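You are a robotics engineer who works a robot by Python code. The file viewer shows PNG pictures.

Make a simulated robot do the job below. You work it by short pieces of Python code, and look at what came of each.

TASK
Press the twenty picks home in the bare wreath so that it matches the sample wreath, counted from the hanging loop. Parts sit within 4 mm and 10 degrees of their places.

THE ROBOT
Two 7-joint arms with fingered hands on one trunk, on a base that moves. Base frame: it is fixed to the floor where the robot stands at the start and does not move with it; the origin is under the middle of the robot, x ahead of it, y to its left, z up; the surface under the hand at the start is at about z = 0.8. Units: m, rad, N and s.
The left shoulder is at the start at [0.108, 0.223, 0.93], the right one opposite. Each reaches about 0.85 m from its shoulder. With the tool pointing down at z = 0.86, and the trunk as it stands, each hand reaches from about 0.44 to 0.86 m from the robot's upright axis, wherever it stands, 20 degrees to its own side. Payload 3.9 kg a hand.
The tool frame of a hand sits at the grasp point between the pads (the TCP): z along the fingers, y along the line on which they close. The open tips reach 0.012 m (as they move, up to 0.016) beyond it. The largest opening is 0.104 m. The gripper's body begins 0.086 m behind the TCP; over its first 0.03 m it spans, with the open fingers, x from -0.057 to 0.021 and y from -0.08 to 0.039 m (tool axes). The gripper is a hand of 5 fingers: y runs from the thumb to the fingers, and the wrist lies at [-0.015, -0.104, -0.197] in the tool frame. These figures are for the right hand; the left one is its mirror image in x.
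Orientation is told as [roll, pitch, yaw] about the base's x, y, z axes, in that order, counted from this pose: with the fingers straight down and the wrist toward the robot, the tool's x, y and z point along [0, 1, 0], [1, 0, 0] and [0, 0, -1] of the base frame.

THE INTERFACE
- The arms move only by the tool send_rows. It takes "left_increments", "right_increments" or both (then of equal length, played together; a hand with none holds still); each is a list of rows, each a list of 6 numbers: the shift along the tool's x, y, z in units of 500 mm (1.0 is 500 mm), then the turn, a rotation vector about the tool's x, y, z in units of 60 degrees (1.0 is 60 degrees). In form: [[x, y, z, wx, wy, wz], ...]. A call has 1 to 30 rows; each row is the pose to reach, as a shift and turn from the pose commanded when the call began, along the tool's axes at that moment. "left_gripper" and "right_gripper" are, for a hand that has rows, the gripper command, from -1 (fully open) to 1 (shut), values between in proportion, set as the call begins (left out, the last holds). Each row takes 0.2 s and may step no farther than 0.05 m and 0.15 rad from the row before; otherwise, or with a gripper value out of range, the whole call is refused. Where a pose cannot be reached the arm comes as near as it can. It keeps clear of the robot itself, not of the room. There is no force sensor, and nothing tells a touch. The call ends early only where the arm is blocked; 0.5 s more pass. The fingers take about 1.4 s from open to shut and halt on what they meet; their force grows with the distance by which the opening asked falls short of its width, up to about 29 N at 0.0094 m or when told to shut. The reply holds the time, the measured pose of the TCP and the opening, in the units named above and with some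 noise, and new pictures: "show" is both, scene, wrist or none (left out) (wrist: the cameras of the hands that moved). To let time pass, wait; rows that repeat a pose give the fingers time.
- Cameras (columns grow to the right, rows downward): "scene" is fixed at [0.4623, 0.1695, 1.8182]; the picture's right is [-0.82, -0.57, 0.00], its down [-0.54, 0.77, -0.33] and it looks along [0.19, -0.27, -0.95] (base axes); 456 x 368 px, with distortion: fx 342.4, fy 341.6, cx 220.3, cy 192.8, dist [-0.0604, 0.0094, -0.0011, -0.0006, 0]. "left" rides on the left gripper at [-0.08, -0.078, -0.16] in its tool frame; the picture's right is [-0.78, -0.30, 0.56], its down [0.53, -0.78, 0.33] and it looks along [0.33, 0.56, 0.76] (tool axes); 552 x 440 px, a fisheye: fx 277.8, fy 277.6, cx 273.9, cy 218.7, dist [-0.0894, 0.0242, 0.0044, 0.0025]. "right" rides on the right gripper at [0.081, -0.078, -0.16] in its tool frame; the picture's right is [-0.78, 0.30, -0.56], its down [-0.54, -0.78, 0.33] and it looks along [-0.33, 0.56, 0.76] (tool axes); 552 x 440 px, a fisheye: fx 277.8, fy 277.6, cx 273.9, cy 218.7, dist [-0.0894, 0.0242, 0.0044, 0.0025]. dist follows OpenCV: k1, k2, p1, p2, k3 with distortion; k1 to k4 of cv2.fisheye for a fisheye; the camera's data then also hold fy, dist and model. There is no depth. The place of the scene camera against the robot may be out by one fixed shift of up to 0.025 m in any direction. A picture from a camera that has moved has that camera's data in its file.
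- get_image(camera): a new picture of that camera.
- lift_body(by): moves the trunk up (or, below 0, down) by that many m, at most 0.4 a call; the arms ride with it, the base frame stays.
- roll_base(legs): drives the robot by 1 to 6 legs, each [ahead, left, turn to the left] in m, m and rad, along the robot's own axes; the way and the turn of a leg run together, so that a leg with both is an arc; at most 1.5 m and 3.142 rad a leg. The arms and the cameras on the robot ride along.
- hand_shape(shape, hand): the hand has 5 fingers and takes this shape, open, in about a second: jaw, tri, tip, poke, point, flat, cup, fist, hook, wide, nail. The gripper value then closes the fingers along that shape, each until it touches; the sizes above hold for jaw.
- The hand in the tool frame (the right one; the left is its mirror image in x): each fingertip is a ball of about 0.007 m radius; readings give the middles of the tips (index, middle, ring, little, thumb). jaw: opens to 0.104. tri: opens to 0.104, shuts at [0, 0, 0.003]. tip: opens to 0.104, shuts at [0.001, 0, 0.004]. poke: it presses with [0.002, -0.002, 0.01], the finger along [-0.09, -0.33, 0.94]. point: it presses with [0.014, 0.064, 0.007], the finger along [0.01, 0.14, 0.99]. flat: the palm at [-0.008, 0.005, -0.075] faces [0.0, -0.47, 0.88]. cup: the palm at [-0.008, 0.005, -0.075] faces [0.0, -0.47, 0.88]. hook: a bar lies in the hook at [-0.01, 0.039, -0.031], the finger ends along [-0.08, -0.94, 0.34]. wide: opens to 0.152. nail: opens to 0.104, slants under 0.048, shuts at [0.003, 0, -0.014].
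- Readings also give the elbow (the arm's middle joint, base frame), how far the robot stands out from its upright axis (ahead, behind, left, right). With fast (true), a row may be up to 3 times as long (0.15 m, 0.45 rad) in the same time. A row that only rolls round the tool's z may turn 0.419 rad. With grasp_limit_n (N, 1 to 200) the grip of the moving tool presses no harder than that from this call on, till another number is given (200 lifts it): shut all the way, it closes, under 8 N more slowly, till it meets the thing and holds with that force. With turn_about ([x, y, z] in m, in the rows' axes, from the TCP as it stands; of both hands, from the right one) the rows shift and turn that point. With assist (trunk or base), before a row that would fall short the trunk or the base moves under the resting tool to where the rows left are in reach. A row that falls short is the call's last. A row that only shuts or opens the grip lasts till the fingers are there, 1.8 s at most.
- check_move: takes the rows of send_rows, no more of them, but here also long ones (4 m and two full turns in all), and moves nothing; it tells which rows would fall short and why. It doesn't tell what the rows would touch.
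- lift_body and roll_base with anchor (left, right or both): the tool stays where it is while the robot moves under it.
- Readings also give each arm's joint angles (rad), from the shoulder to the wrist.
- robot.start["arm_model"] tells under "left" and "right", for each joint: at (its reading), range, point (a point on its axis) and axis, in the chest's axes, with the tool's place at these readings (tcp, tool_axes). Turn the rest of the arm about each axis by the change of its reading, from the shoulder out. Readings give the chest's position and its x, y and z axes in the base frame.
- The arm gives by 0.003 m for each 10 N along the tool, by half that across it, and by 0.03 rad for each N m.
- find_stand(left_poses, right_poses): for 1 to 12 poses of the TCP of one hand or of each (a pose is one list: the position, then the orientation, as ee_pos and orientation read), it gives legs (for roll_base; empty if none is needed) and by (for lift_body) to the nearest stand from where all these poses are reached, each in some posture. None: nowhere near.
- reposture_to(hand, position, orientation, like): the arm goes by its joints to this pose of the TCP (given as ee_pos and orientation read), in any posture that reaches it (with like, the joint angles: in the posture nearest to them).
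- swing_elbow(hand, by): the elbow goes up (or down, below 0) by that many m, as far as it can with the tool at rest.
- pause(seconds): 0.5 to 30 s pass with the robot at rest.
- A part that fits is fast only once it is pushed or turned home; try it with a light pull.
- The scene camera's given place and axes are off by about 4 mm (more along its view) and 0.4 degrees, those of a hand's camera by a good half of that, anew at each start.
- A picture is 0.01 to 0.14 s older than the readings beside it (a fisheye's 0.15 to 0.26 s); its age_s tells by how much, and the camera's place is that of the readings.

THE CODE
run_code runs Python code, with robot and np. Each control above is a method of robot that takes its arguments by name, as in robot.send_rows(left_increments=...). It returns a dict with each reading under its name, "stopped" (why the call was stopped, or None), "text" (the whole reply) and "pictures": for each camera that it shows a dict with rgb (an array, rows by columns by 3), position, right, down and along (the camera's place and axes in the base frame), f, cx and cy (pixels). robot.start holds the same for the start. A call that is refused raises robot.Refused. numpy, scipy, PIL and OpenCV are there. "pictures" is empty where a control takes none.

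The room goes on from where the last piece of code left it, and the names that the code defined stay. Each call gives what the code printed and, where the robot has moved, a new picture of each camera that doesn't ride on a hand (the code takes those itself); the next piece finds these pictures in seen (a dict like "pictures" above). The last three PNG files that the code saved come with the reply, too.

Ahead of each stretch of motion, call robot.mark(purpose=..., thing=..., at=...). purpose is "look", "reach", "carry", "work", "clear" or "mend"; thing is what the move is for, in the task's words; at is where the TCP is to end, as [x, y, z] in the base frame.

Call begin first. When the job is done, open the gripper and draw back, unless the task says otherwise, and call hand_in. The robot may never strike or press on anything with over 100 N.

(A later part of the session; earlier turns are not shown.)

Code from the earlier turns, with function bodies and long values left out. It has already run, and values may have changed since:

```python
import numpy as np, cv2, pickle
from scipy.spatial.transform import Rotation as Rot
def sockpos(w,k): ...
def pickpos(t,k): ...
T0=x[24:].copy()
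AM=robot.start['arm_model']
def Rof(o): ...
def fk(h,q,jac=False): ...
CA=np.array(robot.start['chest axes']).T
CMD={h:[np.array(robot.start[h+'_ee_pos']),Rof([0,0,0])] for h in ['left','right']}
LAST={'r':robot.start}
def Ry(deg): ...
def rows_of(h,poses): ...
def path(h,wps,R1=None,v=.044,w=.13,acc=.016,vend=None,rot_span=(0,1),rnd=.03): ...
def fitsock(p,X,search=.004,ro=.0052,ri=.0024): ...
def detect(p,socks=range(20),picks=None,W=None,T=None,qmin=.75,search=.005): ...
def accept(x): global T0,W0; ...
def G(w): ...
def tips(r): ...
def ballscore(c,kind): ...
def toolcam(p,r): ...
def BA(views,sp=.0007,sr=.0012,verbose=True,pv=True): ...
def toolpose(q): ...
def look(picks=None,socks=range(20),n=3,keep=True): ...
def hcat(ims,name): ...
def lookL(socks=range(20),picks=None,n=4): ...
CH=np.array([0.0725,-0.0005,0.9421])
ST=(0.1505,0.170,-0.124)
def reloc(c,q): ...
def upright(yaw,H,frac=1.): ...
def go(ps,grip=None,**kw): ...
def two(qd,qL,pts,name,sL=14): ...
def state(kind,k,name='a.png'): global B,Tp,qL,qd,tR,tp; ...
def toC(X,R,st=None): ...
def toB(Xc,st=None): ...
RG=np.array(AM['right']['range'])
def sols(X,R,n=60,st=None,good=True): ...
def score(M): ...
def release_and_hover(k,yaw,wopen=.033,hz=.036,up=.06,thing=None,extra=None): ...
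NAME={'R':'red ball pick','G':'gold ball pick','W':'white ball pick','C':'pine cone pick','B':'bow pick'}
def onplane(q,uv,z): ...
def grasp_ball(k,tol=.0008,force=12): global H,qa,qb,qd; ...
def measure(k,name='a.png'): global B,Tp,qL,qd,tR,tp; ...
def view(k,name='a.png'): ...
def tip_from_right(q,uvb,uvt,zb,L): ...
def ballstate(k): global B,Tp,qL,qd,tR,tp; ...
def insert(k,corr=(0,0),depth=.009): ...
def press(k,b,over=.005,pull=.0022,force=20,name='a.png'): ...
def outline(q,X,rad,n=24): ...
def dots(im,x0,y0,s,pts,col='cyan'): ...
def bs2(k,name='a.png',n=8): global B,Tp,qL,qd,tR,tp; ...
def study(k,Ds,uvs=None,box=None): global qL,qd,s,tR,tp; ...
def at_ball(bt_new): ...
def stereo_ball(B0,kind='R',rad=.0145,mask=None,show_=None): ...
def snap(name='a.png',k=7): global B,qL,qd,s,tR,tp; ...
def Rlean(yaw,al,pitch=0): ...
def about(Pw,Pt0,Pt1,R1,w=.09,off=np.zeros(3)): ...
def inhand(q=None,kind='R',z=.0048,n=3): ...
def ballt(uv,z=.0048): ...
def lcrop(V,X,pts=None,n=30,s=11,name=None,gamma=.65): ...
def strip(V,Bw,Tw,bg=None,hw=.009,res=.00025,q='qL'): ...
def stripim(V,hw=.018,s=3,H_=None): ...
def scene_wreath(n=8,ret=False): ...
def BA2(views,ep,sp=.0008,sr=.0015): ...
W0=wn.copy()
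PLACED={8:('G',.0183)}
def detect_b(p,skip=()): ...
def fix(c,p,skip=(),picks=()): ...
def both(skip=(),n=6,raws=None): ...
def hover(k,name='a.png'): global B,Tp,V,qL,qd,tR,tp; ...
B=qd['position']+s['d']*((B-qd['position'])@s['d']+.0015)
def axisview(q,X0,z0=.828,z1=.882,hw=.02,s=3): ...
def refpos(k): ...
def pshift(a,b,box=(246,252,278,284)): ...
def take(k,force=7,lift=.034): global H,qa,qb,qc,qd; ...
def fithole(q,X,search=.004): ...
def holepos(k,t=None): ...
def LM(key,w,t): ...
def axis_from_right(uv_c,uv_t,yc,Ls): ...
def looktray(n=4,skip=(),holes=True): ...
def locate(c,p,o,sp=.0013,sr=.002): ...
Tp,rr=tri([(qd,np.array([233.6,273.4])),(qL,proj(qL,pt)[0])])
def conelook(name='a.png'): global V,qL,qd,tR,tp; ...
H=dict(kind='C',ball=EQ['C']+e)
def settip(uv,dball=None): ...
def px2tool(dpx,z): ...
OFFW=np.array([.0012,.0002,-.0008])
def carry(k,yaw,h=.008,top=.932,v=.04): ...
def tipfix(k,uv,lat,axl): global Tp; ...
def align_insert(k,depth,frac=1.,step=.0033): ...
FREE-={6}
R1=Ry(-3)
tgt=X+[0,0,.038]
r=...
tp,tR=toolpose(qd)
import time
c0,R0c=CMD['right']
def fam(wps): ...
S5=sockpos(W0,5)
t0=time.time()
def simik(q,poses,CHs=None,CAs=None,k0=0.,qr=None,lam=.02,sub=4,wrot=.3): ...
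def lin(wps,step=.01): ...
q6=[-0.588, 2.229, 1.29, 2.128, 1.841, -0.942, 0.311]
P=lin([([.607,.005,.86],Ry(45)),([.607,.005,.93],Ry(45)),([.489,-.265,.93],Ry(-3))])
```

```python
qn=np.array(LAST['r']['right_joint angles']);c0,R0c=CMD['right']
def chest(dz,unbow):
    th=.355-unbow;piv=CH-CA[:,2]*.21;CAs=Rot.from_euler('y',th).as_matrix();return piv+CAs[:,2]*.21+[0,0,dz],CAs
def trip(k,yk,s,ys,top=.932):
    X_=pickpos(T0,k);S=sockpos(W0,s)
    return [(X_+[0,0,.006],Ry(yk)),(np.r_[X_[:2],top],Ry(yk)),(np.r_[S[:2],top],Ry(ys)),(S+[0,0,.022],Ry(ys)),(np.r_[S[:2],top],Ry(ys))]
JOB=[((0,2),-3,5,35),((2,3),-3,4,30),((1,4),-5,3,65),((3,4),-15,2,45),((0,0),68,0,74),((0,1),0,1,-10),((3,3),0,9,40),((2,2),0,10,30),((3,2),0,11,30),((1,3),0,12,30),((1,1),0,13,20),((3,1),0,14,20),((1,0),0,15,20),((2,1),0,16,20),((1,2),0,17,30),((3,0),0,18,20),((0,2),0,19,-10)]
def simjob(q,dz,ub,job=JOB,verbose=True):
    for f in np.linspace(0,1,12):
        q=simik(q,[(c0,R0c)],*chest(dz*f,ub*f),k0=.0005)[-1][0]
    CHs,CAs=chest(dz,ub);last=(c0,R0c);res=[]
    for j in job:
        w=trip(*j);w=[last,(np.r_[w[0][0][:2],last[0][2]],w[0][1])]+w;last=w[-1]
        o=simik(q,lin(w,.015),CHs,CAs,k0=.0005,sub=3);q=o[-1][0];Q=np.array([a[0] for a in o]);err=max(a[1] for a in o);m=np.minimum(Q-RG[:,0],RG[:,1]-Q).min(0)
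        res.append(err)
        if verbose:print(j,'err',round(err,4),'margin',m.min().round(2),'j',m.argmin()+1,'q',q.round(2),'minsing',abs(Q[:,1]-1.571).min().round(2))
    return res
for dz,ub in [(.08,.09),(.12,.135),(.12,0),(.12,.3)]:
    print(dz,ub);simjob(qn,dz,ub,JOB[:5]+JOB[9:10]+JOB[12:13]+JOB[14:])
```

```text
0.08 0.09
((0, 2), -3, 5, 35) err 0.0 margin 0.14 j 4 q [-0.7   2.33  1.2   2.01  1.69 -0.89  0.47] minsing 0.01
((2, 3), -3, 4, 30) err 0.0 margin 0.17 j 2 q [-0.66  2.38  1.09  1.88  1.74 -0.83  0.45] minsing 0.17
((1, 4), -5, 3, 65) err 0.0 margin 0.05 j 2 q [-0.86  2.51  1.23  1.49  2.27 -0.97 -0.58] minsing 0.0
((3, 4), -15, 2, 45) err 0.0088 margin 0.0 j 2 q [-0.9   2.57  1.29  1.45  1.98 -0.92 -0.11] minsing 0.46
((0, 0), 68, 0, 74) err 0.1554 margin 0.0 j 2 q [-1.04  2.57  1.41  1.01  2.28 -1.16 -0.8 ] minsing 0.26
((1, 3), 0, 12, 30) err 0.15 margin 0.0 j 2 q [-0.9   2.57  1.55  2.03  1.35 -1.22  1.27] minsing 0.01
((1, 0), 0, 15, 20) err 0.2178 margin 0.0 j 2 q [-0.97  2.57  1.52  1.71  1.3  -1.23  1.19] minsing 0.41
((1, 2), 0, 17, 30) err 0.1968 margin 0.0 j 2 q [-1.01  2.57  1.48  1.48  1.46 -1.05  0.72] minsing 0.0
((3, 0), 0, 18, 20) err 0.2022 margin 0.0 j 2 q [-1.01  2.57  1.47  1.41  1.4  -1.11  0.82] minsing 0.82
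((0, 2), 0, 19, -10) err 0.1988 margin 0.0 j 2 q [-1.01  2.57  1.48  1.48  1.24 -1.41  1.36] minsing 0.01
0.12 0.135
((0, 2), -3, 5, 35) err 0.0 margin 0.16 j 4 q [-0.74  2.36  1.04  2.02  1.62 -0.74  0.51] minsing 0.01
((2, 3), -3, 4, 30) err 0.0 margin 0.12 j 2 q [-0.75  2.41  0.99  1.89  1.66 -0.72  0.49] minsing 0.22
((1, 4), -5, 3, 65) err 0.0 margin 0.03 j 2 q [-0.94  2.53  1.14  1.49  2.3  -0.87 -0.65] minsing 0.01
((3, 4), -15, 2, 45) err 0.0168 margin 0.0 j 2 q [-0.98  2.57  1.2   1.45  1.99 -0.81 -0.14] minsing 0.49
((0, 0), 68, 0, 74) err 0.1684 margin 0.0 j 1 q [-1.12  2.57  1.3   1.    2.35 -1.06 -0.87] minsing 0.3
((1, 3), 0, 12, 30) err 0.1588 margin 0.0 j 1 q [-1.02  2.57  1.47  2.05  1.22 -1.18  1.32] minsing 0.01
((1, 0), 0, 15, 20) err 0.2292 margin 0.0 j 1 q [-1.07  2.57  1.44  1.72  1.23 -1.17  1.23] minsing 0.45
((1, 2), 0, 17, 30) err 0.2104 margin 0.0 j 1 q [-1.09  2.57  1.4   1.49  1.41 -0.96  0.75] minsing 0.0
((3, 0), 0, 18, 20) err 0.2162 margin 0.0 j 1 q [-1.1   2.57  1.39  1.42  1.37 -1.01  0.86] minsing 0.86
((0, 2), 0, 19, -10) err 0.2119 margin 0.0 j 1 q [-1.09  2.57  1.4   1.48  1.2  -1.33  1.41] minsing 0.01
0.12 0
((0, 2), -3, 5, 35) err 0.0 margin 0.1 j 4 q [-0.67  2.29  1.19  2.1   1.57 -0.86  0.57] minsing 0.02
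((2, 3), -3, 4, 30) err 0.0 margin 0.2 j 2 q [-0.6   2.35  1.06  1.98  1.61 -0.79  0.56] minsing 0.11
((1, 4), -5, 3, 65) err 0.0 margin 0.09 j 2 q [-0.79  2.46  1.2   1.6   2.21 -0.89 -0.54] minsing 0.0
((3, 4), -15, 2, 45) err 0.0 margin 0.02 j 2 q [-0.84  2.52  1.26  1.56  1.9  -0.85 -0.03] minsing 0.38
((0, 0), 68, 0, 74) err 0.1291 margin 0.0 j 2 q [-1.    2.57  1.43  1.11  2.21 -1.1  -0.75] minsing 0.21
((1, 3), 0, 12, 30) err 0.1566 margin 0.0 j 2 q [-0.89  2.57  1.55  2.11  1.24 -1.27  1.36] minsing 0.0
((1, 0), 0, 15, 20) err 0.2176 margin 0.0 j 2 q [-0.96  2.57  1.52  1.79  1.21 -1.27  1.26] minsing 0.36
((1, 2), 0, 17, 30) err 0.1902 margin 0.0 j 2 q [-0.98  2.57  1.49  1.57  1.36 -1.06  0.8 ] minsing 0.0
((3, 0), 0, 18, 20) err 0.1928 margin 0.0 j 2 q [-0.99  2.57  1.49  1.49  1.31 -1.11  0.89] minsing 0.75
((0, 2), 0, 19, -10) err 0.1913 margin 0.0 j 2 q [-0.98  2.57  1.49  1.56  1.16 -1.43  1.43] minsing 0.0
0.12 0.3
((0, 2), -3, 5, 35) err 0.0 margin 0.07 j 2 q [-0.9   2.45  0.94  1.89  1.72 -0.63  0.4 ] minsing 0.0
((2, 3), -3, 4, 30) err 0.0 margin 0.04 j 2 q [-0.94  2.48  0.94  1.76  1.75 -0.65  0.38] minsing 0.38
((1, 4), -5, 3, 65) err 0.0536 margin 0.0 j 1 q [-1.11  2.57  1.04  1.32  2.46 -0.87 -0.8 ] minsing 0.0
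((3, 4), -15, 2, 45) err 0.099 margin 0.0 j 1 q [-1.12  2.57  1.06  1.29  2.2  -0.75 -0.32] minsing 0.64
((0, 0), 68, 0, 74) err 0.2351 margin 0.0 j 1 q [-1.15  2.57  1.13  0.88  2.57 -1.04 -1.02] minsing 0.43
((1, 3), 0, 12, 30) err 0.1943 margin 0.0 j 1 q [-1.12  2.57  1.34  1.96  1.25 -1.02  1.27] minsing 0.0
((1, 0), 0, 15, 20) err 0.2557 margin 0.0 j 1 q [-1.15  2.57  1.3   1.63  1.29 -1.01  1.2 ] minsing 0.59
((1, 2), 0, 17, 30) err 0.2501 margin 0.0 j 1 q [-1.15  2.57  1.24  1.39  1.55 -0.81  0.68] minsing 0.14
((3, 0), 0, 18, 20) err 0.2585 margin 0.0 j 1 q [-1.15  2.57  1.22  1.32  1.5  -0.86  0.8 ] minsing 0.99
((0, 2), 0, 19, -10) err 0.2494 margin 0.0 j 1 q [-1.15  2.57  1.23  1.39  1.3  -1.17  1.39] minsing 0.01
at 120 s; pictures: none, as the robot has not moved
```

```python
def selfmotion(q,X_,R_,sgn,n=400,st=.02):
    out=[];q=np.array(q,float);prev=None
    for i in range(n):
        x,r_,J,pt=fk('right',q,True);nv=np.linalg.svd(J)[2][-1]
        if prev is None: nv=nv*np.sign(nv[0])*sgn
        else: nv=nv*np.sign(nv@prev)
        prev=nv;o=simik(q+st*nv,[(X_,R_)],sub=3)[-1]
        q=o[0]
        if np.minimum(q-RG[:,0],RG[:,1]-q).min()<.01:break
        out.append(o)
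    return out
sm=selfmotion(qn,c0,R0c,1)
for o in sm[::10]:print(o[0].round(2),o[2].round(3))
for q1 in (.2,.5,.8):
    o=min(sm,key=lambda o:abs(o[0][0]-q1));print('START',o[0].round(2),o[2].round(3));simjob(o[0],0,0)
```

```text
7  1.63 -1.64  0.48] [ 0.169 -0.385  0.902]
[-0.23  1.4   1.33  2.27  1.63 -1.66  0.48] [ 0.174 -0.386  0.896]
[-0.1   1.39  1.21  2.27  1.62 -1.68  0.48] [ 0.179 -0.386  0.891]
[ 0.02  1.39  1.11  2.27  1.61 -1.71  0.48] [ 0.184 -0.386  0.886]
[ 0.13  1.37  1.02  2.27  1.6  -1.73  0.48] [ 0.19  -0.386  0.88 ]
[ 0.22  1.36  0.94  2.27  1.59 -1.76  0.48] [ 0.195 -0.386  0.876]
[ 0.29  1.35  0.88  2.27  1.58 -1.78  0.48] [ 0.199 -0.385  0.871]
[ 0.34  1.34  0.84  2.27  1.57 -1.8   0.49] [ 0.203 -0.385  0.868]
[ 0.38  1.33  0.81  2.27  1.57 -1.81  0.49] [ 0.205 -0.385  0.866]
[ 0.39  1.33  0.8   2.27  1.57 -1.81  0.49] [ 0.207 -0.385  0.865]
[ 0.4   1.33  0.79  2.27  1.57 -1.82  0.49] [ 0.208 -0.385  0.864]
[ 0.41  1.32  0.79  2.27  1.57 -1.82  0.49] [ 0.208 -0.385  0.864]
[ 0.41  1.32  0.78  2.27  1.57 -1.82  0.49] [ 0.208 -0.385  0.864]
[ 0.41  1.32  0.78  2.27  1.57 -1.82  0.49] [ 0.208 -0.385  0.864]
[ 0.41  1.32  0.78  2.27  1.57 -1.82  0.48] [ 0.208 -0.385  0.864]
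[ 0.41  1.32  0.78  2.27  1.57 -1.82  0.48] [ 0.208 -0.385  0.864]
[ 0.41  1.32  0.78  2.27  1.57 -1.82  0.48] [ 0.208 -0.385  0.864]
[ 0.41  1.32  0.78  2.27  1.57 -1.82  0.48] [ 0.208 -0.385  0.864]
[ 0.41  1.32  0.78  2.27  1.57 -1.82  0.48] [ 0.208 -0.385  0.864]
[ 0.41  1.32  0.78  2.27  1.57 -1.82  0.48] [ 0.208 -0.385  0.864]
[ 0.41  1.32  0.78  2.27  1.57 -1.82  0.48] [ 0.208 -0.385  0.864]
[ 0.41  1.32  0.78  2.27  1.57 -1.82  0.48] [ 0.208 -0.385  0.864]
[ 0.41  1.32  0.78  2.27  1.57 -1.82  0.48] [ 0.208 -0.385  0.864]
[ 0.41  1.32  0.78  2.27  1.57 -1.82  0.48] [ 0.208 -0.385  0.864]
[ 0.41  1.32  0.78  2.27  1.57 -1.82  0.48] [ 0.208 -0.385  0.864]
[ 0.41  1.32  0.78  2.27  1.57 -1.82  0.48] [ 0.208 -0.385  0.864]
[ 0.41  1.32  0.78  2.27  1.57 -1.82  0.48] [ 0.208 -0.385  0.864]
[ 0.41  1.32  0.78  2.27  1.57 -1.82  0.48] [ 0.208 -0.385  0.864]
[ 0.41  1.32  0.78  2.27  1.57 -1.82  0.48] [ 0.208 -0.385  0.864]
[ 0.41  1.32  0.78  2.27  1.57 -1.82  0.48] [ 0.208 -0.385  0.864]
[ 0.41  1.32  0.78  2.27  1.57 -1.82  0.48] [ 0.208 -0.385  0.864]
[ 0.41  1.32  0.78  2.27  1.57 -1.82  0.48] [ 0.208 -0.385  0.864]
[ 0.41  1.32  0.78  2.27  1.57 -1.82  0.48] [ 0.208 -0.385  0.864]
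[ 0.41  1.32  0.78  2.27  1.57 -1.82  0.48] [ 0.208 -0.385  0.864]
[ 0.41  1.32  0.78  2.27  1.57 -1.82  0.48] [ 0.208 -0.385  0.864]
[ 0.41  1.32  0.78  2.27  1.57 -1.82  0.48] [ 0.208 -0.385  0.864]
[ 0.41  1.32  0.78  2.27  1.57 -1.82  0.48] [ 0.208 -0.385  0.864]
START [ 0.2   1.36  0.95  2.27  1.59 -1.75  0.48] [ 0.194 -0.386  0.877]
((0, 2), -3, 5, 35) err 0.0 margin 0.19 j 2 q [-0.35  2.37  1.14  1.93  1.99 -0.97  0.35] minsing 0.01
((2, 3), -3, 4, 30) err 0.0 margin 0.16 j 2 q [-0.4   2.4   1.14  1.81  1.95 -0.99  0.36] minsing 0.19
((1, 4), -5, 3, 65) err 0.0 margin 0.04 j 2 q [-0.69  2.51  1.38  1.43  2.27 -1.18 -0.49] minsing 0.0
((3, 4), -15, 2, 45) err 0.0081 margin 0.0 j 2 q [-0.73  2.57  1.44  1.39  2.   -1.13 -0.08] minsing 0.48
((0, 0), 68, 0, 74) err 0.1592 margin 0.0 j 2 q [-0.86  2.57  1.55  0.96  2.23 -1.32 -0.71] minsing 0.25
((0, 1), 0, 1, -10) err 0.1412 margin 0.0 j 2 q [-0.77  2.57  1.55  1.5   1.38 -1.5   1.18] minsing 0.01
((3, 3), 0, 9, 40) err 0.0885 margin 0.0 j 2 q [-0.5   2.53  1.54  2.13  1.82 -1.1   0.8 ] minsing 0.39
((2, 2), 0, 10, 30) err 0.0493 margin 0.0 j 2 q [-0.5   2.57  1.6   2.12  1.72 -1.21  1.14] minsing 0.25
((3, 2), 0, 11, 30) err 0.0872 margin 0.0 j 2 q [-0.56  2.57  1.6   2.01  1.66 -1.22  1.13] minsing 0.5
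((1, 3), 0, 12, 30) err 0.1355 margin 0.0 j 2 q [-0.58  2.57  1.6   1.93  1.63 -1.22  1.15] minsing 0.01
((1, 1), 0, 13, 20) err 0.1704 margin 0.0 j 2 q [-0.63  2.57  1.6   1.84  1.55 -1.32  1.27] minsing 0.17
((3, 1), 0, 14, 20) err 0.2098 margin 0.0 j 2 q [-0.67  2.57  1.59  1.73  1.51 -1.31  1.23] minsing 0.64
((1, 0), 0, 15, 20) err 0.2097 margin 0.0 j 2 q [-0.72  2.57  1.59  1.64  1.5  -1.3   1.1 ] minsing 0.39
((2, 1), 0, 16, 20) err 0.2317 margin 0.0 j 2 q [-0.76  2.57  1.58  1.52  1.49 -1.28  1.  ] minsing 0.38
((1, 2), 0, 17, 30) err 0.2128 margin 0.0 j 2 q [-0.79  2.57  1.57  1.43  1.6  -1.18  0.66] minsing 0.0
((3, 0), 0, 18, 20) err 0.2035 margin 0.0 j 2 q [-0.81  2.57  1.57  1.36  1.52 -1.24  0.75] minsing 0.77
((0, 2), 0, 19, -10) err 0.198 margin 0.0 j 2 q [-0.79  2.57  1.57  1.42  1.36 -1.52  1.28] minsing 0.0
START [ 0.41  1.32  0.78  2.27  1.57 -1.82  0.48] [ 0.208 -0.385  0.864]
((0, 2), -3, 5, 35) err 0.0 margin 0.17 j 2 q [-0.32  2.38  1.11  1.93  2.01 -0.95  0.34] minsing 0.01
((2, 3), -3, 4, 30) err 0.0 margin 0.15 j 2 q [-0.39  2.4   1.13  1.81  1.96 -0.98  0.35] minsing 0.19
((1, 4), -5, 3, 65) err 0.0 margin 0.04 j 2 q [-0.69  2.51  1.38  1.43  2.27 -1.18 -0.49] minsing 0.0
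((3, 4), -15, 2, 45) err 0.0081 margin 0.0 j 2 q [-0.73  2.57  1.44  1.39  2.   -1.13 -0.08] minsing 0.48
((0, 0), 68, 0, 74) err 0.1592 margin 0.0 j 2 q [-0.86  2.57  1.55  0.96  2.23 -1.32 -0.71] minsing 0.25
((0, 1), 0, 1, -10) err 0.1412 margin 0.0 j 2 q [-0.77  2.57  1.55  1.5   1.38 -1.5   1.18] minsing 0.01
((3, 3), 0, 9, 40) err 0.0885 margin 0.0 j 2 q [-0.5   2.53  1.54  2.13  1.82 -1.1   0.8 ] minsing 0.39
((2, 2), 0, 10, 30) err 0.0493 margin 0.0 j 2 q [-0.5   2.57  1.6   2.12  1.72 -1.21  1.14] minsing 0.25
((3, 2), 0, 11, 30) err 0.0872 margin 0.0 j 2 q [-0.56  2.57  1.6   2.01  1.66 -1.22  1.13] minsing 0.5
((1, 3), 0, 12, 30) err 0.1355 margin 0.0 j 2 q [-0.58  2.57  1.6   1.93  1.63 -1.22  1.15] minsing 0.01
((1, 1), 0, 13, 20) err 0.1704 margin 0.0 j 2 q [-0.63  2.57  1.6   1.84  1.55 -1.32  1.27] minsing 0.17
((3, 1), 0, 14, 20) err 0.2098 margin 0.0 j 2 q [-0.67  2.57  1.59  1.73  1.51 -1.31  1.23] minsing 0.64
((1, 0), 0, 15, 20) err 0.2097 margin 0.0 j 2 q [-0.72  2.57  1.59  1.64  1.5  -1.3   1.1 ] minsing 0.39
((2, 1), 0, 16, 20) err 0.2317 margin 0.0 j 2 q [-0.76  2.57  1.58  1.52  1.49 -1.28  1.  ] minsing 0.38
((1, 2), 0, 17, 30) err 0.2128 margin 0.0 j 2 q [-0.79  2.57  1.57  1.43  1.6  -1.18  0.66] minsing 0.0
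((3, 0), 0, 18, 20) err 0.2035 margin 0.0 j 2 q [-0.81  2.57  1.57  1.36  1.52 -1.24  0.75] minsing 0.77
((0, 2), 0, 19, -10) err 0.198 margin 0.0 j 2 q [-0.79  2.57  1.57  1.42  1.36 -1.52  1.28] minsing 0.0
START [ 0.41  1.32  0.78  2.27  1.57 -1.82  0.48] [ 0.208 -0.385  0.864]
((0, 2), -3, 5, 35) err 0.0 margin 0.17 j 2 q [-0.32  2.38  1.11  1.93  2.01 -0.95  0.34] minsing 0.01
((2, 3), -3, 4, 30) err 0.0 margin 0.15 j 2 q [-0.39  2.4   1.13  1.81  1.96 -0.98  0.35] minsing 0.19
((1, 4), -5, 3, 65) err 0.0 margin 0.04 j 2 q [-0.69  2.51  1.38  1.43  2.27 -1.18 -0.49] minsing 0.0
((3, 4), -15, 2, 45) err 0.0081 margin 0.0 j 2 q [-0.73  2.57  1.44  1.39  2.   -1.13 -0.08] minsing 0.48
((0, 0), 68, 0, 74) err 0.1592 margin 0.0 j 2 q [-0.86  2.57  1.55  0.96  2.23 -1.32 -0.71] minsing 0.25
((0, 1), 0, 1, -10) err 0.1412 margin 0.0 j 2 q [-0.77  2.57  1.55  1.5   1.38 -1.5   1.18] minsing 0.01
((3, 3), 0, 9, 40) err 0.0885 margin 0.0 j 2 q [-0.5   2.53  1.54  2.13  1.82 -1.1   0.8 ] minsing 0.39
((2, 2), 0, 10, 30) err 0.0493 margin 0.0 j 2 q [-0.5   2.57  1.6   2.12  1.72 -1.21  1.14] minsing 0.25
((3, 2), 0, 11, 30) err 0.0872 margin 0.0 j 2 q [-0.56  2.57  1.6   2.01  1.66 -1.22  1.13] minsing 0.5
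((1, 3), 0, 12, 30) err 0.1355 margin 0.0 j 2 q [-0.58  2.57  1.6   1.93  1.63 -1.22  1.15] minsing 0.01
((1, 1), 0, 13, 20) err 0.1704 margin 0.0 j 2 q [-0.63  2.57  1.6   1.84  1.55 -1.32  1.27] minsing 0.17
((3, 1), 0, 14, 20) err 0.2098 margin 0.0 j 2 q [-0.67  2.57  1.59  1.73  1.51 -1.31  1.23] minsing 0.64
((1, 0), 0, 15, 20) err 0.2097 margin 0.0 j 2 q [-0.72  2.57  1.59  1.64  1.5  -1.3   1.1 ] minsing 0.39
((2, 1), 0, 16, 20) err 0.2317 margin 0.0 j 2 q [-0.76  2.57  1.58  1.52  1.49 -1.28  1.  ] minsing 0.38
((1, 2), 0, 17, 30) err 0.2128 margin 0.0 j 2 q [-0.79  2.57  1.57  1.43  1.6  -1.18  0.66] minsing 0.0
((3, 0), 0, 18, 20) err 0.2035 margin 0.0 j 2 q [-0.81  2.57  1.57  1.36  1.52 -1.24  0.75] minsing 0.77
((0, 2), 0, 19, -10) err 0.198 margin 0.0 j 2 q [-0.79  2.57  1.57  1.42  1.36 -1.52  1.28] minsing 0.0
at 120 s; pictures: none, as the robot has not moved
```

```python
def simjob2(q,start,job=JOB,CHs=None,CAs=None,verbose=True,k0=.0005):
    last=start;res=[]
    for j in job:
        w=trip(*j);w=[last,(np.r_[w[0][0][:2],last[0][2]],w[0][1])]+w;last=w[-1]
        o=simik(q,lin(w,.02),CHs,CAs,k0=k0,sub=3);q=o[-1][0];Q=np.array([a[0] for a in o]);err=max(a[1] for a in o);m=np.minimum(Q-RG[:,0],RG[:,1]-Q).min(0)
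        res.append(err)
        if verbose:print(j,'err',round(err,3),'m',m.min().round(2),'j',m.argmin()+1,'q',q[:3].round(2),'q1 range',Q[:,0].min().round(2),Q[:,0].max().round(2),'q2max',Q[:,1].max().round(2))
    return res
S=np.r_[sockpos(W0,5)[:2],.932];qs,m,el=sols(S,Ry(35),n=200);print(qs[0].round(2),qs[:,0].min(),qs[:,0].max())
for q1 in (1.6,2.3):
    q_=qs[abs(qs[:,0]-q1).argmin()];print(q_.round(2));simjob2(q_,(S,Ry(35)),JOB[1:])
```

```text
[ 2.36  0.82 -1.45  1.93  1.74 -1.28  0.46] 1.683713556438844 2.96706
[ 1.68  0.42 -0.49  1.93  1.26 -2.01  0.41]
((2, 3), -3, 4, 30) err 0.0 m 0.06 j 6 q [ 1.94  0.67 -0.91] q1 range 1.53 1.94 q2max 1.35
((1, 4), -5, 3, 65) err 0.0 m 0.35 j 6 q [ 1.96  0.53 -0.95] q1 range 1.68 1.96 q2max 1.79
((3, 4), -15, 2, 45) err 0.0 m 0.41 j 6 q [ 1.99  0.48 -1.01] q1 range 1.83 2.18 q2max 1.07
((0, 0), 68, 0, 74) err 0.0 m 0.34 j 6 q [ 2.09  0.13 -1.04] q1 range 1.59 2.09 q2max 1.23
((0, 1), 0, 1, -10) err 0.0 m 0.1 j 4 q [ 2.23  0.33 -1.37] q1 range 1.93 2.23 q2max 1.58
((3, 3), 0, 9, 40) err 0.0 m 0.24 j 4 q [ 2.24  0.54 -1.16] q1 range 2.01 2.24 q2max 1.16
((2, 2), 0, 10, 30) err 0.0 m 0.26 j 4 q [ 2.3   0.37 -1.2 ] q1 range 1.93 2.3 q2max 1.32
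((3, 2), 0, 11, 30) err 0.0 m 0.39 j 4 q [ 2.28  0.27 -1.23] q1 range 1.98 2.29 q2max 1.06
((1, 3), 0, 12, 30) err 0.0 m 0.29 j 4 q [ 2.29  0.16 -1.26] q1 range 1.97 2.29 q2max 1.69
((1, 1), 0, 13, 20) err 0.0 m 0.38 j 6 q [ 2.31  0.09 -1.33] q1 range 2.03 2.31 q2max 1.39
((3, 1), 0, 14, 20) err 0.0 m 0.41 j 2 q [ 2.27  0.01 -1.32] q1 range 2.02 2.3 q2max 0.93
((1, 0), 0, 15, 20) err 0.0 m 0.4 j 6 q [ 2.26  0.03 -1.34] q1 range 2.07 2.27 q2max 1.17
((2, 1), 0, 16, 20) err 0.0 m 0.39 j 2 q [ 2.22 -0.01 -1.32] q1 range 2.01 2.25 q2max 1.19
((1, 2), 0, 17, 30) err 0.0 m 0.42 j 6 q [ 2.16  0.08 -1.26] q1 range 2.0 2.22 q2max 1.57
((3, 0), 0, 18, 20) err 0.0 m 0.47 j 2 q [ 2.15  0.07 -1.24] q1 range 1.98 2.16 q2max 0.78
((0, 2), 0, 19, -10) err 0.0 m 0.21 j 4 q [ 2.25  0.1  -1.4 ] q1 range 2.01 2.25 q2max 1.83
[ 2.29  0.81 -1.36  1.93  1.71 -1.33  0.47]
((2, 3), -3, 4, 30) err 0.0 m 0.51 j 6 q [ 2.2   0.77 -1.29] q1 range 2.07 2.29 q2max 1.42
((1, 4), -5, 3, 65) err 0.0 m 0.39 j 6 q [ 2.07  0.59 -1.15] q1 range 1.93 2.2 q2max 1.75
((3, 4), -15, 2, 45) err 0.0 m 0.5 j 6 q [ 2.05  0.51 -1.11] q1 range 1.9 2.24 q2max 1.1
((0, 0), 68, 0, 74) err 0.0 m 0.38 j 6 q [ 2.1   0.14 -1.09] q1 range 1.69 2.1 q2max 1.26
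((0, 1), 0, 1, -10) err 0.0 m 0.1 j 4 q [ 2.23  0.33 -1.38] q1 range 1.98 2.23 q2max 1.58
((3, 3), 0, 9, 40) err 0.0 m 0.24 j 4 q [ 2.24  0.54 -1.17] q1 range 2.02 2.24 q2max 1.16
((2, 2), 0, 10, 30) err 0.0 m 0.26 j 4 q [ 2.31  0.37 -1.2 ] q1 range 1.94 2.31 q2max 1.32
((3, 2), 0, 11, 30) err 0.0 m 0.39 j 4 q [ 2.28  0.27 -1.23] q1 range 1.98 2.29 q2max 1.06
((1, 3), 0, 12, 30) err 0.0 m 0.29 j 4 q [ 2.29  0.16 -1.26] q1 range 1.97 2.29 q2max 1.69
((1, 1), 0, 13, 20) err 0.0 m 0.38 j 6 q [ 2.31  0.09 -1.33] q1 range 2.03 2.31 q2max 1.39
((3, 1), 0, 14, 20) err 0.0 m 0.41 j 2 q [ 2.27  0.01 -1.32] q1 range 2.02 2.31 q2max 0.93
((1, 0), 0, 15, 20) err 0.0 m 0.4 j 6 q [ 2.26  0.03 -1.34] q1 range 2.07 2.27 q2max 1.17
((2, 1), 0, 16, 20) err 0.0 m 0.39 j 2 q [ 2.22 -0.01 -1.32] q1 range 2.01 2.25 q2max 1.19
((1, 2), 0, 17, 30) err 0.0 m 0.42 j 6 q [ 2.16  0.08 -1.26] q1 range 2.0 2.22 q2max 1.57
((3, 0), 0, 18, 20) err 0.0 m 0.47 j 2 q [ 2.15  0.07 -1.24] q1 range 1.98 2.16 q2max 0.78
((0, 2), 0, 19, -10) err 0.0 m 0.21 j 4 q [ 2.25  0.1  -1.4 ] q1 range 2.01 2.25 q2max 1.83
at 120 s; pictures: none, as the robot has not moved
```

```python
def simik(q,poses,CHs=None,CAs=None,k0=0.,qr=None,lam=.02,sub=4,wrot=.3,kl=0.):
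    CHs=CH if CHs is None else CHs;CAs=CA if CAs is None else CAs;Rb=Rot.from_euler('z',ST[2]).as_matrix();q=np.array(q,float);out=[]
    mid=RG.mean(1);hw=(RG[:,1]-RG[:,0])/2
    for X_,R_ in poses:
        Xc=CAs.T@(Rb.T@(np.array(X_)-[ST[0],ST[1],0])-CHs);Rc=CAs.T@Rb.T@R_
        for i in range(sub):
            x,r_,J,pt=fk('right',q,True);e=np.r_[Xc-x,cv2.Rodrigues(Rc@r_.T)[0][:,0]*wrot];J[3:]*=wrot
            Ji=J.T@np.linalg.inv(J@J.T+lam**2*np.eye(6));g=k0*((mid if qr is None else qr)-q)-kl*((q-mid)/hw)**15
            q=np.clip(q+Ji@e+(np.eye(7)-np.linalg.pinv(J)@J)@g,RG[:,0],RG[:,1])
        x,r_,J,pt=fk('right',q,True);out.append((q.copy(),np.linalg.norm(Xc-x),Rb@(CHs+CAs@pt[3])+[ST[0],ST[1],0]))
    return out
X=pickpos(T0,(0,2));S5=sockpos(W0,5)
for name,p0,Rs in [('hover',c0,R0c),('lifted',np.r_[X[:2],.932],Ry(-3)),('lifted y30',np.r_[X[:2],.932],Ry(30)),('on way',np.array([.515,-.22,.932]),Ry(5)),('on way2',np.array([.53,-.19,.932]),Ry(10))]:
    q_=simik(qn,lin([(c0,R0c),(p0,Rs)]))[-1];print(name,q_[0].round(2),q_[2].round(3))
    sm=selfmotion(q_[0],p0,Rs,1,n=200,st=.03)
    for o in sm[::-1][:25:6]:
        res=[]
        for kl in (0,.03,.1):
            w=[(p0,Rs)]+([(X+[0,0,.006],Rs),(np.r_[X[:2],.932],Rs)] if name=='hover' else [])+[(np.r_[S5[:2],.932],Ry(35))]
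            res.append(simik(o[0],lin(w),kl=kl,k0=.0005)[-1][0][[0,1,5]].round(2))
        print('   ',o[0].round(2),o[2].round(3),res)
```

```text
hover [-0.9   1.4   1.93  2.27  1.67 -1.54  0.47] [ 0.151 -0.382  0.924]
    [ 0.73  1.2   0.56  2.27  1.5  -1.99  0.48] [ 0.247 -0.378  0.835] [array([-0.13,  2.48, -0.79]), array([-0.19,  2.44, -0.84]), array([-0.25,  2.41, -0.89])]
    [ 0.61  1.26  0.64  2.27  1.53 -1.91  0.48] [ 0.228 -0.382  0.848] [array([-0.15,  2.46, -0.81]), array([-0.2 ,  2.44, -0.85]), array([-0.25,  2.41, -0.89])]
    [ 0.48  1.31  0.73  2.27  1.56 -1.85  0.48] [ 0.214 -0.384  0.859] [array([-0.18,  2.45, -0.83]), array([-0.21,  2.43, -0.86]), array([-0.26,  2.4 , -0.9 ])]
    [ 0.34  1.34  0.84  2.27  1.57 -1.8   0.49] [ 0.203 -0.385  0.868] [array([-0.22,  2.43, -0.86]), array([-0.24,  2.42, -0.88]), array([-0.28,  2.4 , -0.92])]
    [ 0.21  1.36  0.95  2.27  1.59 -1.76  0.48] [ 0.194 -0.386  0.876] [array([-0.26,  2.41, -0.9 ]), array([-0.27,  2.4 , -0.91]), array([-0.31,  2.39, -0.94])]
lifted [-0.84  1.5   2.02  2.17  1.72 -1.68  0.49] [ 0.181 -0.388  0.935]
    [ 1.02  1.31  0.34  2.17  1.6  -1.99  0.52] [ 0.252 -0.388  0.881] [array([ 1.78,  0.55, -1.84]), array([ 1.88,  0.65, -1.71]), array([-0.18,  2.45, -0.83])]
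    [ 0.9   1.38  0.41  2.17  1.63 -1.91  0.52] [ 0.233 -0.39   0.893] [array([-0.12,  2.48, -0.78]), array([-0.15,  2.47, -0.8 ]), array([-0.19,  2.44, -0.84])]
    [ 0.77  1.43  0.51  2.17  1.65 -1.86  0.51] [ 0.221 -0.391  0.902] [array([-0.14,  2.47, -0.8 ]), array([-0.16,  2.46, -0.81]), array([-0.19,  2.44, -0.84])]
    [ 0.63  1.45  0.62  2.17  1.67 -1.82  0.51] [ 0.212 -0.391  0.908] [array([-0.16,  2.46, -0.81]), array([-0.18,  2.45, -0.83]), array([-0.21,  2.43, -0.86])]
    [ 0.5   1.47  0.74  2.17  1.68 -1.8   0.51] [ 0.207 -0.391  0.912] [array([-0.19,  2.44, -0.84]), array([-0.2 ,  2.43, -0.85]), array([-0.23,  2.42, -0.87])]
lifted y30 [-0.85  1.5   1.95  1.99  2.01 -1.61 -0.15] [ 0.182 -0.388  0.934]
    [ 1.05  1.23  0.33  1.99  1.82 -1.99 -0.01] [ 0.272 -0.383  0.863] [array([ 1.78,  0.55, -1.84]), array([ 1.87,  0.64, -1.72]), array([ 1.95,  0.69, -1.64])]
    [ 0.95  1.32  0.37  1.99  1.86 -1.89 -0.04] [ 0.247 -0.387  0.877] [array([ 1.81,  0.58, -1.8 ]), array([ 1.88,  0.64, -1.72]), array([-0.14,  2.47, -0.79])]
    [ 0.82  1.38  0.44  1.99  1.9  -1.82 -0.06] [ 0.23 -0.39  0.89] [array([-0.04,  2.55, -0.71]), array([-0.08,  2.52, -0.74]), array([-0.14,  2.47, -0.8 ])]
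    [ 0.69  1.42  0.54  1.99  1.92 -1.77 -0.08] [ 0.218 -0.39   0.899] [array([-0.07,  2.53, -0.73]), array([-0.1 ,  2.5 , -0.76]), array([-0.15,  2.47, -0.8 ])]
    [ 0.55  1.45  0.65  1.99  1.94 -1.74 -0.09] [ 0.21  -0.391  0.906] [array([-0.09,  2.51, -0.75]), array([-0.12,  2.49, -0.78]), array([-0.16,  2.46, -0.82])]
on way [-0.85  1.62  1.99  2.19  1.75 -1.62  0.51] [ 0.218 -0.391  0.949]
    [ 0.78  2.55 -0.27  2.19  2.54 -0.7  -0.1 ] [ 0.114 -0.238  1.182] [array([ 0.  ,  2.57, -0.66]), array([-0.06,  2.54, -0.72]), array([-0.14,  2.47, -0.8 ])]
    [ 0.8   2.48 -0.24  2.19  2.43 -0.75 -0.  ] [ 0.112 -0.257  1.167] [array([ 0.  ,  2.57, -0.66]), array([-0.06,  2.53, -0.72]), array([-0.14,  2.47, -0.8 ])]
    [ 0.83  2.39 -0.21  2.19  2.32 -0.81  0.09] [ 0.112 -0.277  1.149] [array([-0.  ,  2.57, -0.67]), array([-0.07,  2.53, -0.73]), array([-0.15,  2.47, -0.8 ])]
    [ 0.85  2.3  -0.17  2.19  2.23 -0.89  0.18] [ 0.114 -0.297  1.129] [array([-0.02,  2.57, -0.68]), array([-0.07,  2.52, -0.74]), array([-0.15,  2.47, -0.8 ])]
    [ 0.87  2.21 -0.13  2.19  2.14 -0.97  0.25] [ 0.119 -0.317  1.106] [array([-0.04,  2.55, -0.7 ]), array([-0.09,  2.51, -0.75]), array([-0.15,  2.46, -0.81])]
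on way2 [-0.86  1.7   1.98  2.19  1.76 -1.59  0.52] [ 0.244 -0.39   0.958]
    [ 0.7   2.56 -0.17  2.19  2.59 -0.67 -0.13] [ 0.133 -0.237  1.19 ] [array([ 0.  ,  2.57, -0.66]), array([-0.05,  2.54, -0.71]), array([-0.14,  2.47, -0.8 ])]
    [ 0.72  2.48 -0.14  2.19  2.48 -0.72 -0.03] [ 0.132 -0.256  1.176] [array([ 0.  ,  2.57, -0.66]), array([-0.05,  2.54, -0.72]), array([-0.14,  2.47, -0.8 ])]
    [ 0.73  2.4  -0.1   2.19  2.37 -0.77  0.06] [ 0.133 -0.276  1.16 ] [array([ 0.  ,  2.57, -0.66]), array([-0.06,  2.53, -0.72]), array([-0.14,  2.47, -0.8 ])]
    [ 0.74  2.31 -0.05  2.19  2.27 -0.84  0.15] [ 0.136 -0.296  1.141] [array([-0.01,  2.57, -0.67]), array([-0.07,  2.53, -0.73]), array([-0.15,  2.47, -0.8 ])]
    [ 0.74  2.22  0.    2.19  2.18 -0.92  0.23] [ 0.141 -0.315  1.12 ] [array([-0.03,  2.56, -0.69]), array([-0.08,  2.52, -0.74]), array([-0.15,  2.47, -0.81])]
at 120 s; pictures: none, as the robot has not moved
```

```python
import itertools
out=[]
for (dx,dy,z),yaw,pitch in itertools.product([(0,0,.925),(0,0,.935),(.015,0,.925),(.03,-.01,.92),(-.01,.02,.925),(.06,-.03,.92)],[30,50],[0,-12,12]):
    p0=np.r_[X[0]+dx,X[1]+dy,z];Rs=Rlean(yaw,0,pitch)
    q_=simik(qn,lin([(c0,R0c),(X+[0,0,.006],R0c),(X+[0,0,.04],R0c),(p0,Rs)],.02),k0=.0005)[-1]
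    if q_[0][1]>1.55: out.append(((dx,dy,z),yaw,pitch,'past',q_[0][1].round(2)));continue
    sm=[o for o in selfmotion(q_[0],p0,Rs,1,n=120,st=.04) if o[0][5]>-1.94];o=sm[-1]
    res=[int(simik(o[0],lin([(p0,Rs),(np.r_[S5[:2],.932],Ry(35))],.015),kl=kl,k0=.0005)[-1][0][1]<1.57) for kl in (0,.05,.2)]
    out.append(((dx,dy,z),yaw,pitch,q_[0][1].round(2),o[0][[0,1,2,5]].round(2),res))
for o in out:print(*o)
```

```text
(0, 0, 0.925) 30 0 1.48 [ 0.95  1.27  0.39 -1.93] [1, 1, 0]
(0, 0, 0.925) 30 -12 past 1.63
(0, 0, 0.925) 30 12 1.34 [ 0.8   1.11  0.68 -1.92] [1, 1, 0]
(0, 0, 0.925) 50 0 1.54 [ 1.04  1.3   0.22 -1.93] [1, 1, 1]
(0, 0, 0.925) 50 -12 past 1.66
(0, 0, 0.925) 50 12 1.42 [ 0.86  1.14  0.53 -1.93] [1, 1, 1]
(0, 0, 0.935) 30 0 1.51 [ 1.01  1.3   0.33 -1.92] [1, 1, 1]
(0, 0, 0.935) 30 -12 past 1.65
(0, 0, 0.935) 30 12 1.36 [ 0.86  1.12  0.64 -1.94] [1, 1, 0]
(0, 0, 0.935) 50 0 past 1.56
(0, 0, 0.935) 50 -12 past 1.68
(0, 0, 0.935) 50 12 1.44 [ 0.92  1.16  0.49 -1.94] [1, 1, 1]
(0.015, 0, 0.925) 30 0 1.52 [ 1.06  1.24  0.27 -1.94] [1, 1, 1]
(0.015, 0, 0.925) 30 -12 past 1.67
(0.015, 0, 0.925) 30 12 1.37 [ 0.88  1.09  0.59 -1.92] [1, 1, 1]
(0.015, 0, 0.925) 50 0 past 1.58
(0.015, 0, 0.925) 50 -12 past 1.7
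(0.015, 0, 0.925) 50 12 1.46 [ 0.93  1.14  0.44 -1.92] [1, 1, 1]
(0.03, -0.01, 0.92) 30 0 1.54 [ 1.09  1.22  0.22 -1.93] [1, 1, 1]
(0.03, -0.01, 0.92) 30 -12 past 1.69
(0.03, -0.01, 0.92) 30 12 1.4 [ 0.92  1.05  0.54 -1.93] [1, 1, 1]
(0.03, -0.01, 0.92) 50 0 past 1.6
(0.03, -0.01, 0.92) 50 -12 past 1.72
(0.03, -0.01, 0.92) 50 12 1.49 [ 0.98  1.11  0.38 -1.93] [1, 1, 1]
(-0.01, 0.02, 0.925) 30 0 1.47 [ 0.93  1.27  0.41 -1.92] [1, 1, 0]
(-0.01, 0.02, 0.925) 30 -12 past 1.63
(-0.01, 0.02, 0.925) 30 12 1.32 [ 0.81  1.09  0.69 -1.93] [1, 1, 0]
(-0.01, 0.02, 0.925) 50 0 1.53 [ 1.03  1.27  0.27 -1.94] [1, 1, 1]
(-0.01, 0.02, 0.925) 50 -12 past 1.65
(-0.01, 0.02, 0.925) 50 12 1.4 [ 0.85  1.13  0.56 -1.93] [1, 1, 0]
(0.06, -0.03, 0.92) 30 0 past 1.61
(0.06, -0.03, 0.92) 30 -12 past 1.75
(0.06, -0.03, 0.92) 30 12 1.48 [ 1.02  1.05  0.41 -1.92] [1, 1, 1]
(0.06, -0.03, 0.92) 50 0 past 1.68
(0.06, -0.03, 0.92) 50 -12 past 1.79
(0.06, -0.03, 0.92) 50 12 past 1.57
at 120 s; pictures: none, as the robot has not moved
```

```python
qd=looktray();GOAL=[5];robot.mark(purpose='reach',thing='red ball pick',at=(pickpos(T0,(0,2))+[0,0,.006]).tolist());take((0,2),6);print(LAST['r']['right_joint angles'])
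```

```text
open px [260.8 268.6] n 7 err [-0.7 -0.2 -0.6] tool-cmd [ 0.4 -0.8 -0.6]
closed 0.0234 [ 20.4  20.  -19.4]
lifted 0.0234 [ 20.4  20.  -19.4]
closed px [261.4 266.2] lifted px [261.4 266.3]
tip px if straight [237.2 275. ] [0.5744 0.8958 5.1983]
[-0.775, 1.417, 1.864, 2.26, 1.686, -1.595, 0.49]
at 124 s; pictures: scene, a.png
```

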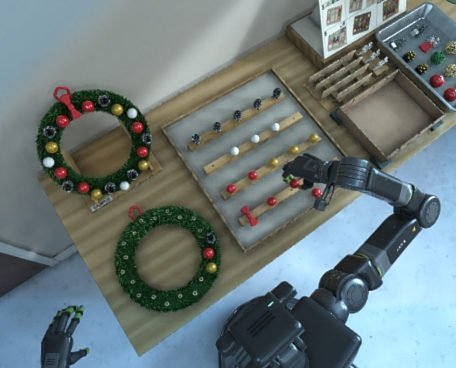

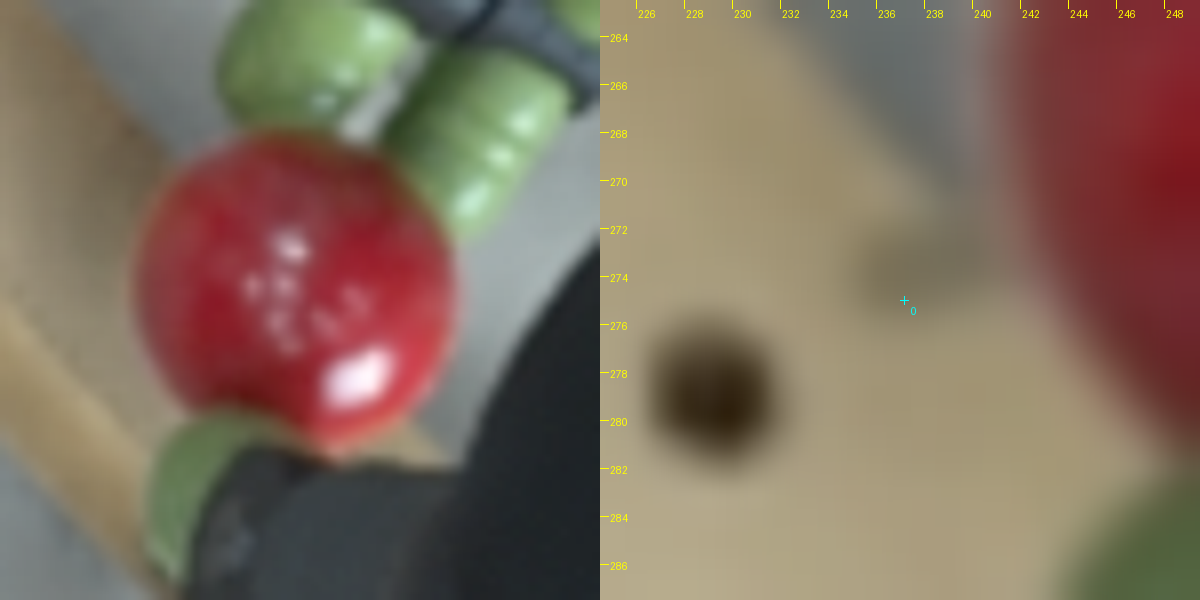

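```python
settip([236.9,273.9]);qn=np.array(LAST['r']['right_joint angles']);c0,R0c=CMD['right']
p0=np.r_[X[0]+.015,X[1],.924];Rs=Rlean(28,0,4)
q_=simik(qn,lin([(c0,R0c),(p0,Rs)],.01),k0=.0005)[-1];print(q_[0].round(2),q_[2].round(3))
sm=[o for o in selfmotion(q_[0],p0,Rs,1,n=120,st=.04) if o[0][5]>-1.95];print(sm[-1][0].round(2),sm[-1][2].round(3))
assert q_[0][1]<1.52 and sm[-1][0][0]>.95
r=go(path('right',[np.r_[c0[:2],.91],p0],Rs,w=.12,rnd=.012,rot_span=(.05,1)));print(r['right_joint angles'],r['right_elbow'])
if r['right_joint angles'][1]<1.53:
    r=robot.swing_elbow(hand='right',by=float(sm[-1][2][2]-r['right_elbow'][2]));LAST['r']=r
    print(r['text'][:200],r['stopped']);print(r['right_joint angles'],r['right_elbow'],r['right_ee_pos'],p0,r['right_orientation'],r['right_grip_width'])
    print(fam([(np.r_[S5[:2],.932],Ry(35))]))
```

```text
tip-head [ 1.3  0.1 38.5]
[-0.7   1.47  1.76  2.01  1.98 -1.52 -0.14] [ 0.176 -0.387  0.925]
[ 0.96  1.19  0.41  2.01  1.76 -1.93 -0.02] [ 0.272 -0.379  0.846]
[-0.705, 1.475, 1.808, 2.011, 1.993, -1.534, -0.12] [0.1821, -0.3929, 0.9192]
time_s: 128.2
left_ee_pos: [0.7292, 0.4009, 0.8871]
left_orientation: [-0.172, -0.434, -0.842]
left_grip_width: 0.1037
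left_shape: jaw
left_fingertips: [[-0.0066, 0.0582, 0.0025], [0.011, 0.0599, 0.00 None
[0.913, 1.246, 0.428, 2.016, 1.794, -1.874, -0.017] [0.258, -0.3856, 0.8537] [0.5031, -0.2655, 0.9245] [ 0.5041 -0.2653  0.924 ] [0.0, -0.069, 0.492] 0.0236
every row is in reach
at 128 s; pictures: scene
```

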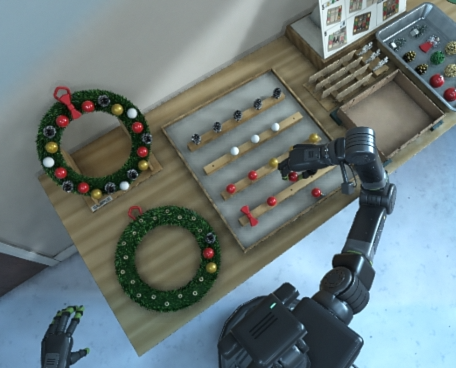

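```python
def carry_ps(k,yaw,h=.008,top=.932,v=.04):
    S=sockpos(W0,k);R=upright(yaw,H);tgt=S+[0,0,h]-R@H['tip']-OFFW;c=CMD['right'][0];top+=H['tip'][2]-.044
    w=[np.r_[c[:2],top]] if top-c[2]>.02 else []
    return path('right',w+[np.r_[tgt[:2],top],tgt],R,v=v,acc=.012,rnd=[.035]*len(w)+[.04],rot_span=(.03,.9))
def carry(k,yaw,**kw): return go(carry_ps(k,yaw,**kw))
ps=carry_ps(5,35);t=fam(ps);print(len(ps),t)
assert t.startswith('every')
r=go(ps);print(r['right_joint angles'],r['right_grip_width']);hover(5)
```

```text
12 every row is in reach
[1.796, 0.686, -0.843, 2.04, 1.389, -1.655, 0.496] 0.0236
px [261.7 266.8] shift [-0.3 -0.2 -0. ] stereo-model [-1.1  0.2  1.6]
n 14 0.15 12 0.07 tool-cmd [ 0.4 -0.2 -0.4] tip-sock [-0.8 -0.7  8.4] head-sock [-0.8 -0.7 46.9]
strip +x is world [0.99 0.11 0.  ]
at 131 s; pictures: scene, a.png
```

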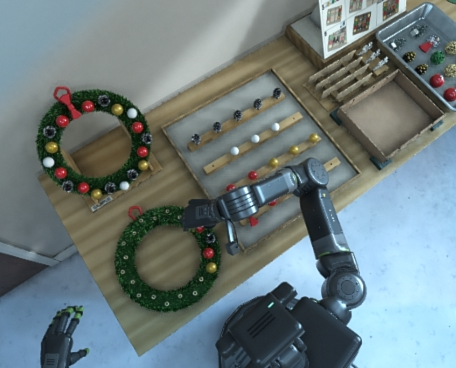

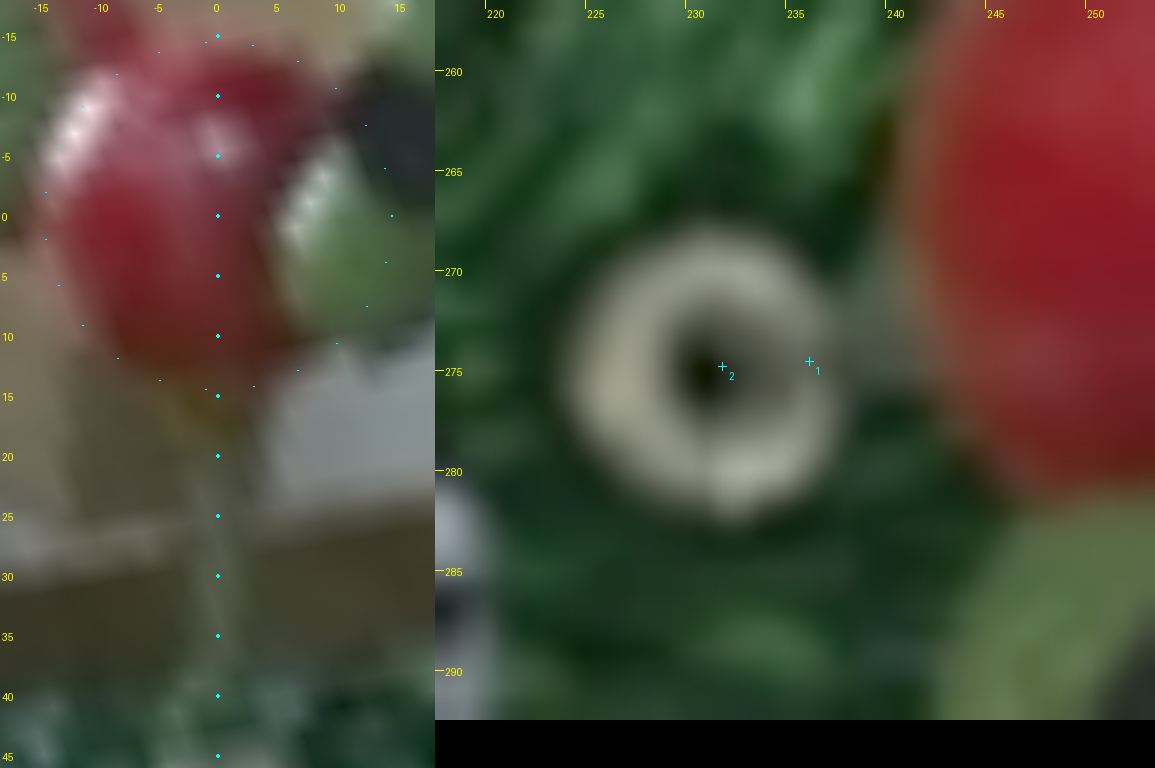

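```python
HOMEH={'R':.0183,'G':.0183,'W':.0168,'C':.0183}
PG={'R':(.017,20),'G':(.017,20),'W':(.0145,20),'C':(.012,16)}
def enter(k,depth=.005):
    b0=H['ball'].copy();q0=qd;align_insert(k,depth);hover(k)
    sh=np.linalg.norm(H['ball']-b0) if H['kind'] in 'RGW' else np.linalg.norm(pshift(q0,qd)[0])*.0007
    dz=(tp-CMD['right'][0])[2];dep=(sockpos(W0,k)-Tp)[2];ok=sh<.0011 and dz<.0016 and dep>depth-.0017
    print('ENTER',ok,'shift',round(sh*1e3,1),'give',round(dz*1e3,1),'depth',round(dep*1e3,1));return ok
def presshome(k,over=.0046):
    S=sockpos(W0,k);c,R=CMD['right'];c=c.copy();kind=H['kind'];q0=qd;d=(B-S)[2]-HOMEH[kind]+over-(tp-c)[2]*.5;lat=-np.r_[(B-S)[:2],0]*.6
    robot.mark(purpose='work',thing=f'press the {NAME[kind]} home in socket {k}',at=(c-[0,0,d]).tolist())
    r=go([(c+lat*min(1,f*2)-[0,0,d*f],R) for f in [.15,.35,.55,.72,.87,1]],G(PG[kind][0]),grasp_limit_n=PG[kind][1]);hover(k,'b.png')
    give=(tp-CMD['right'][0])[2];h=(B-S)[2]
    if kind not in 'RGW':print('pshift',pshift(q0,qd))
    ok=give>.0025 and h<HOMEH[kind]+.0011;print('PRESS',ok,'give',round(give*1e3,1),'h',round(h*1e3,1),'w',r['right_grip_width']);return ok
def pulltest(k,up=.0022):
    S=sockpos(W0,k);c,R=CMD['right'];c=c.copy();kind=H['kind'];q0=qd;h0=(B-S)[2];d=(tp-c)[2]+up
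    robot.mark(purpose='work',thing=f'light pull on the {NAME[kind]} in socket {k}',at=(c+[0,0,d]).tolist())
    r=go([(c+[0,0,d*f],R) for f in [.55,1]]);hover(k,'c.png');give=(tp-CMD['right'][0])[2];h=(B-S)[2]
    if kind not in 'RGW':print('pshift',pshift(q0,qd))
    ok=h<h0+.0009 and h<HOMEH[kind]+.0012;print('PULL',ok,'give',round(give*1e3,1),'h',round(h*1e3,1),'w',r['right_grip_width'])
    if ok: FREE.discard(k);PLACED[k]=(kind,HOMEH[kind])
    return ok
def seat(k): return enter(k) and presshome(k) and pulltest(k)
print(seat(5))
```

```text
px [261.85 266.82] shift [-0.1  0.  -0.1] stereo-model [-0.7  0.1  1. ]
n 14 0.16 14 0.18 tool-cmd [0.9 2.  2.1] tip-sock [ 0.9  2.  -2.5] head-sock [ 0.6  2.1 36. ]
strip +x is world [0.99 0.11 0.01]
ENTER False shift 0.1 give 2.1 depth 2.5
False
at 133 s; pictures: scene, a.png
```

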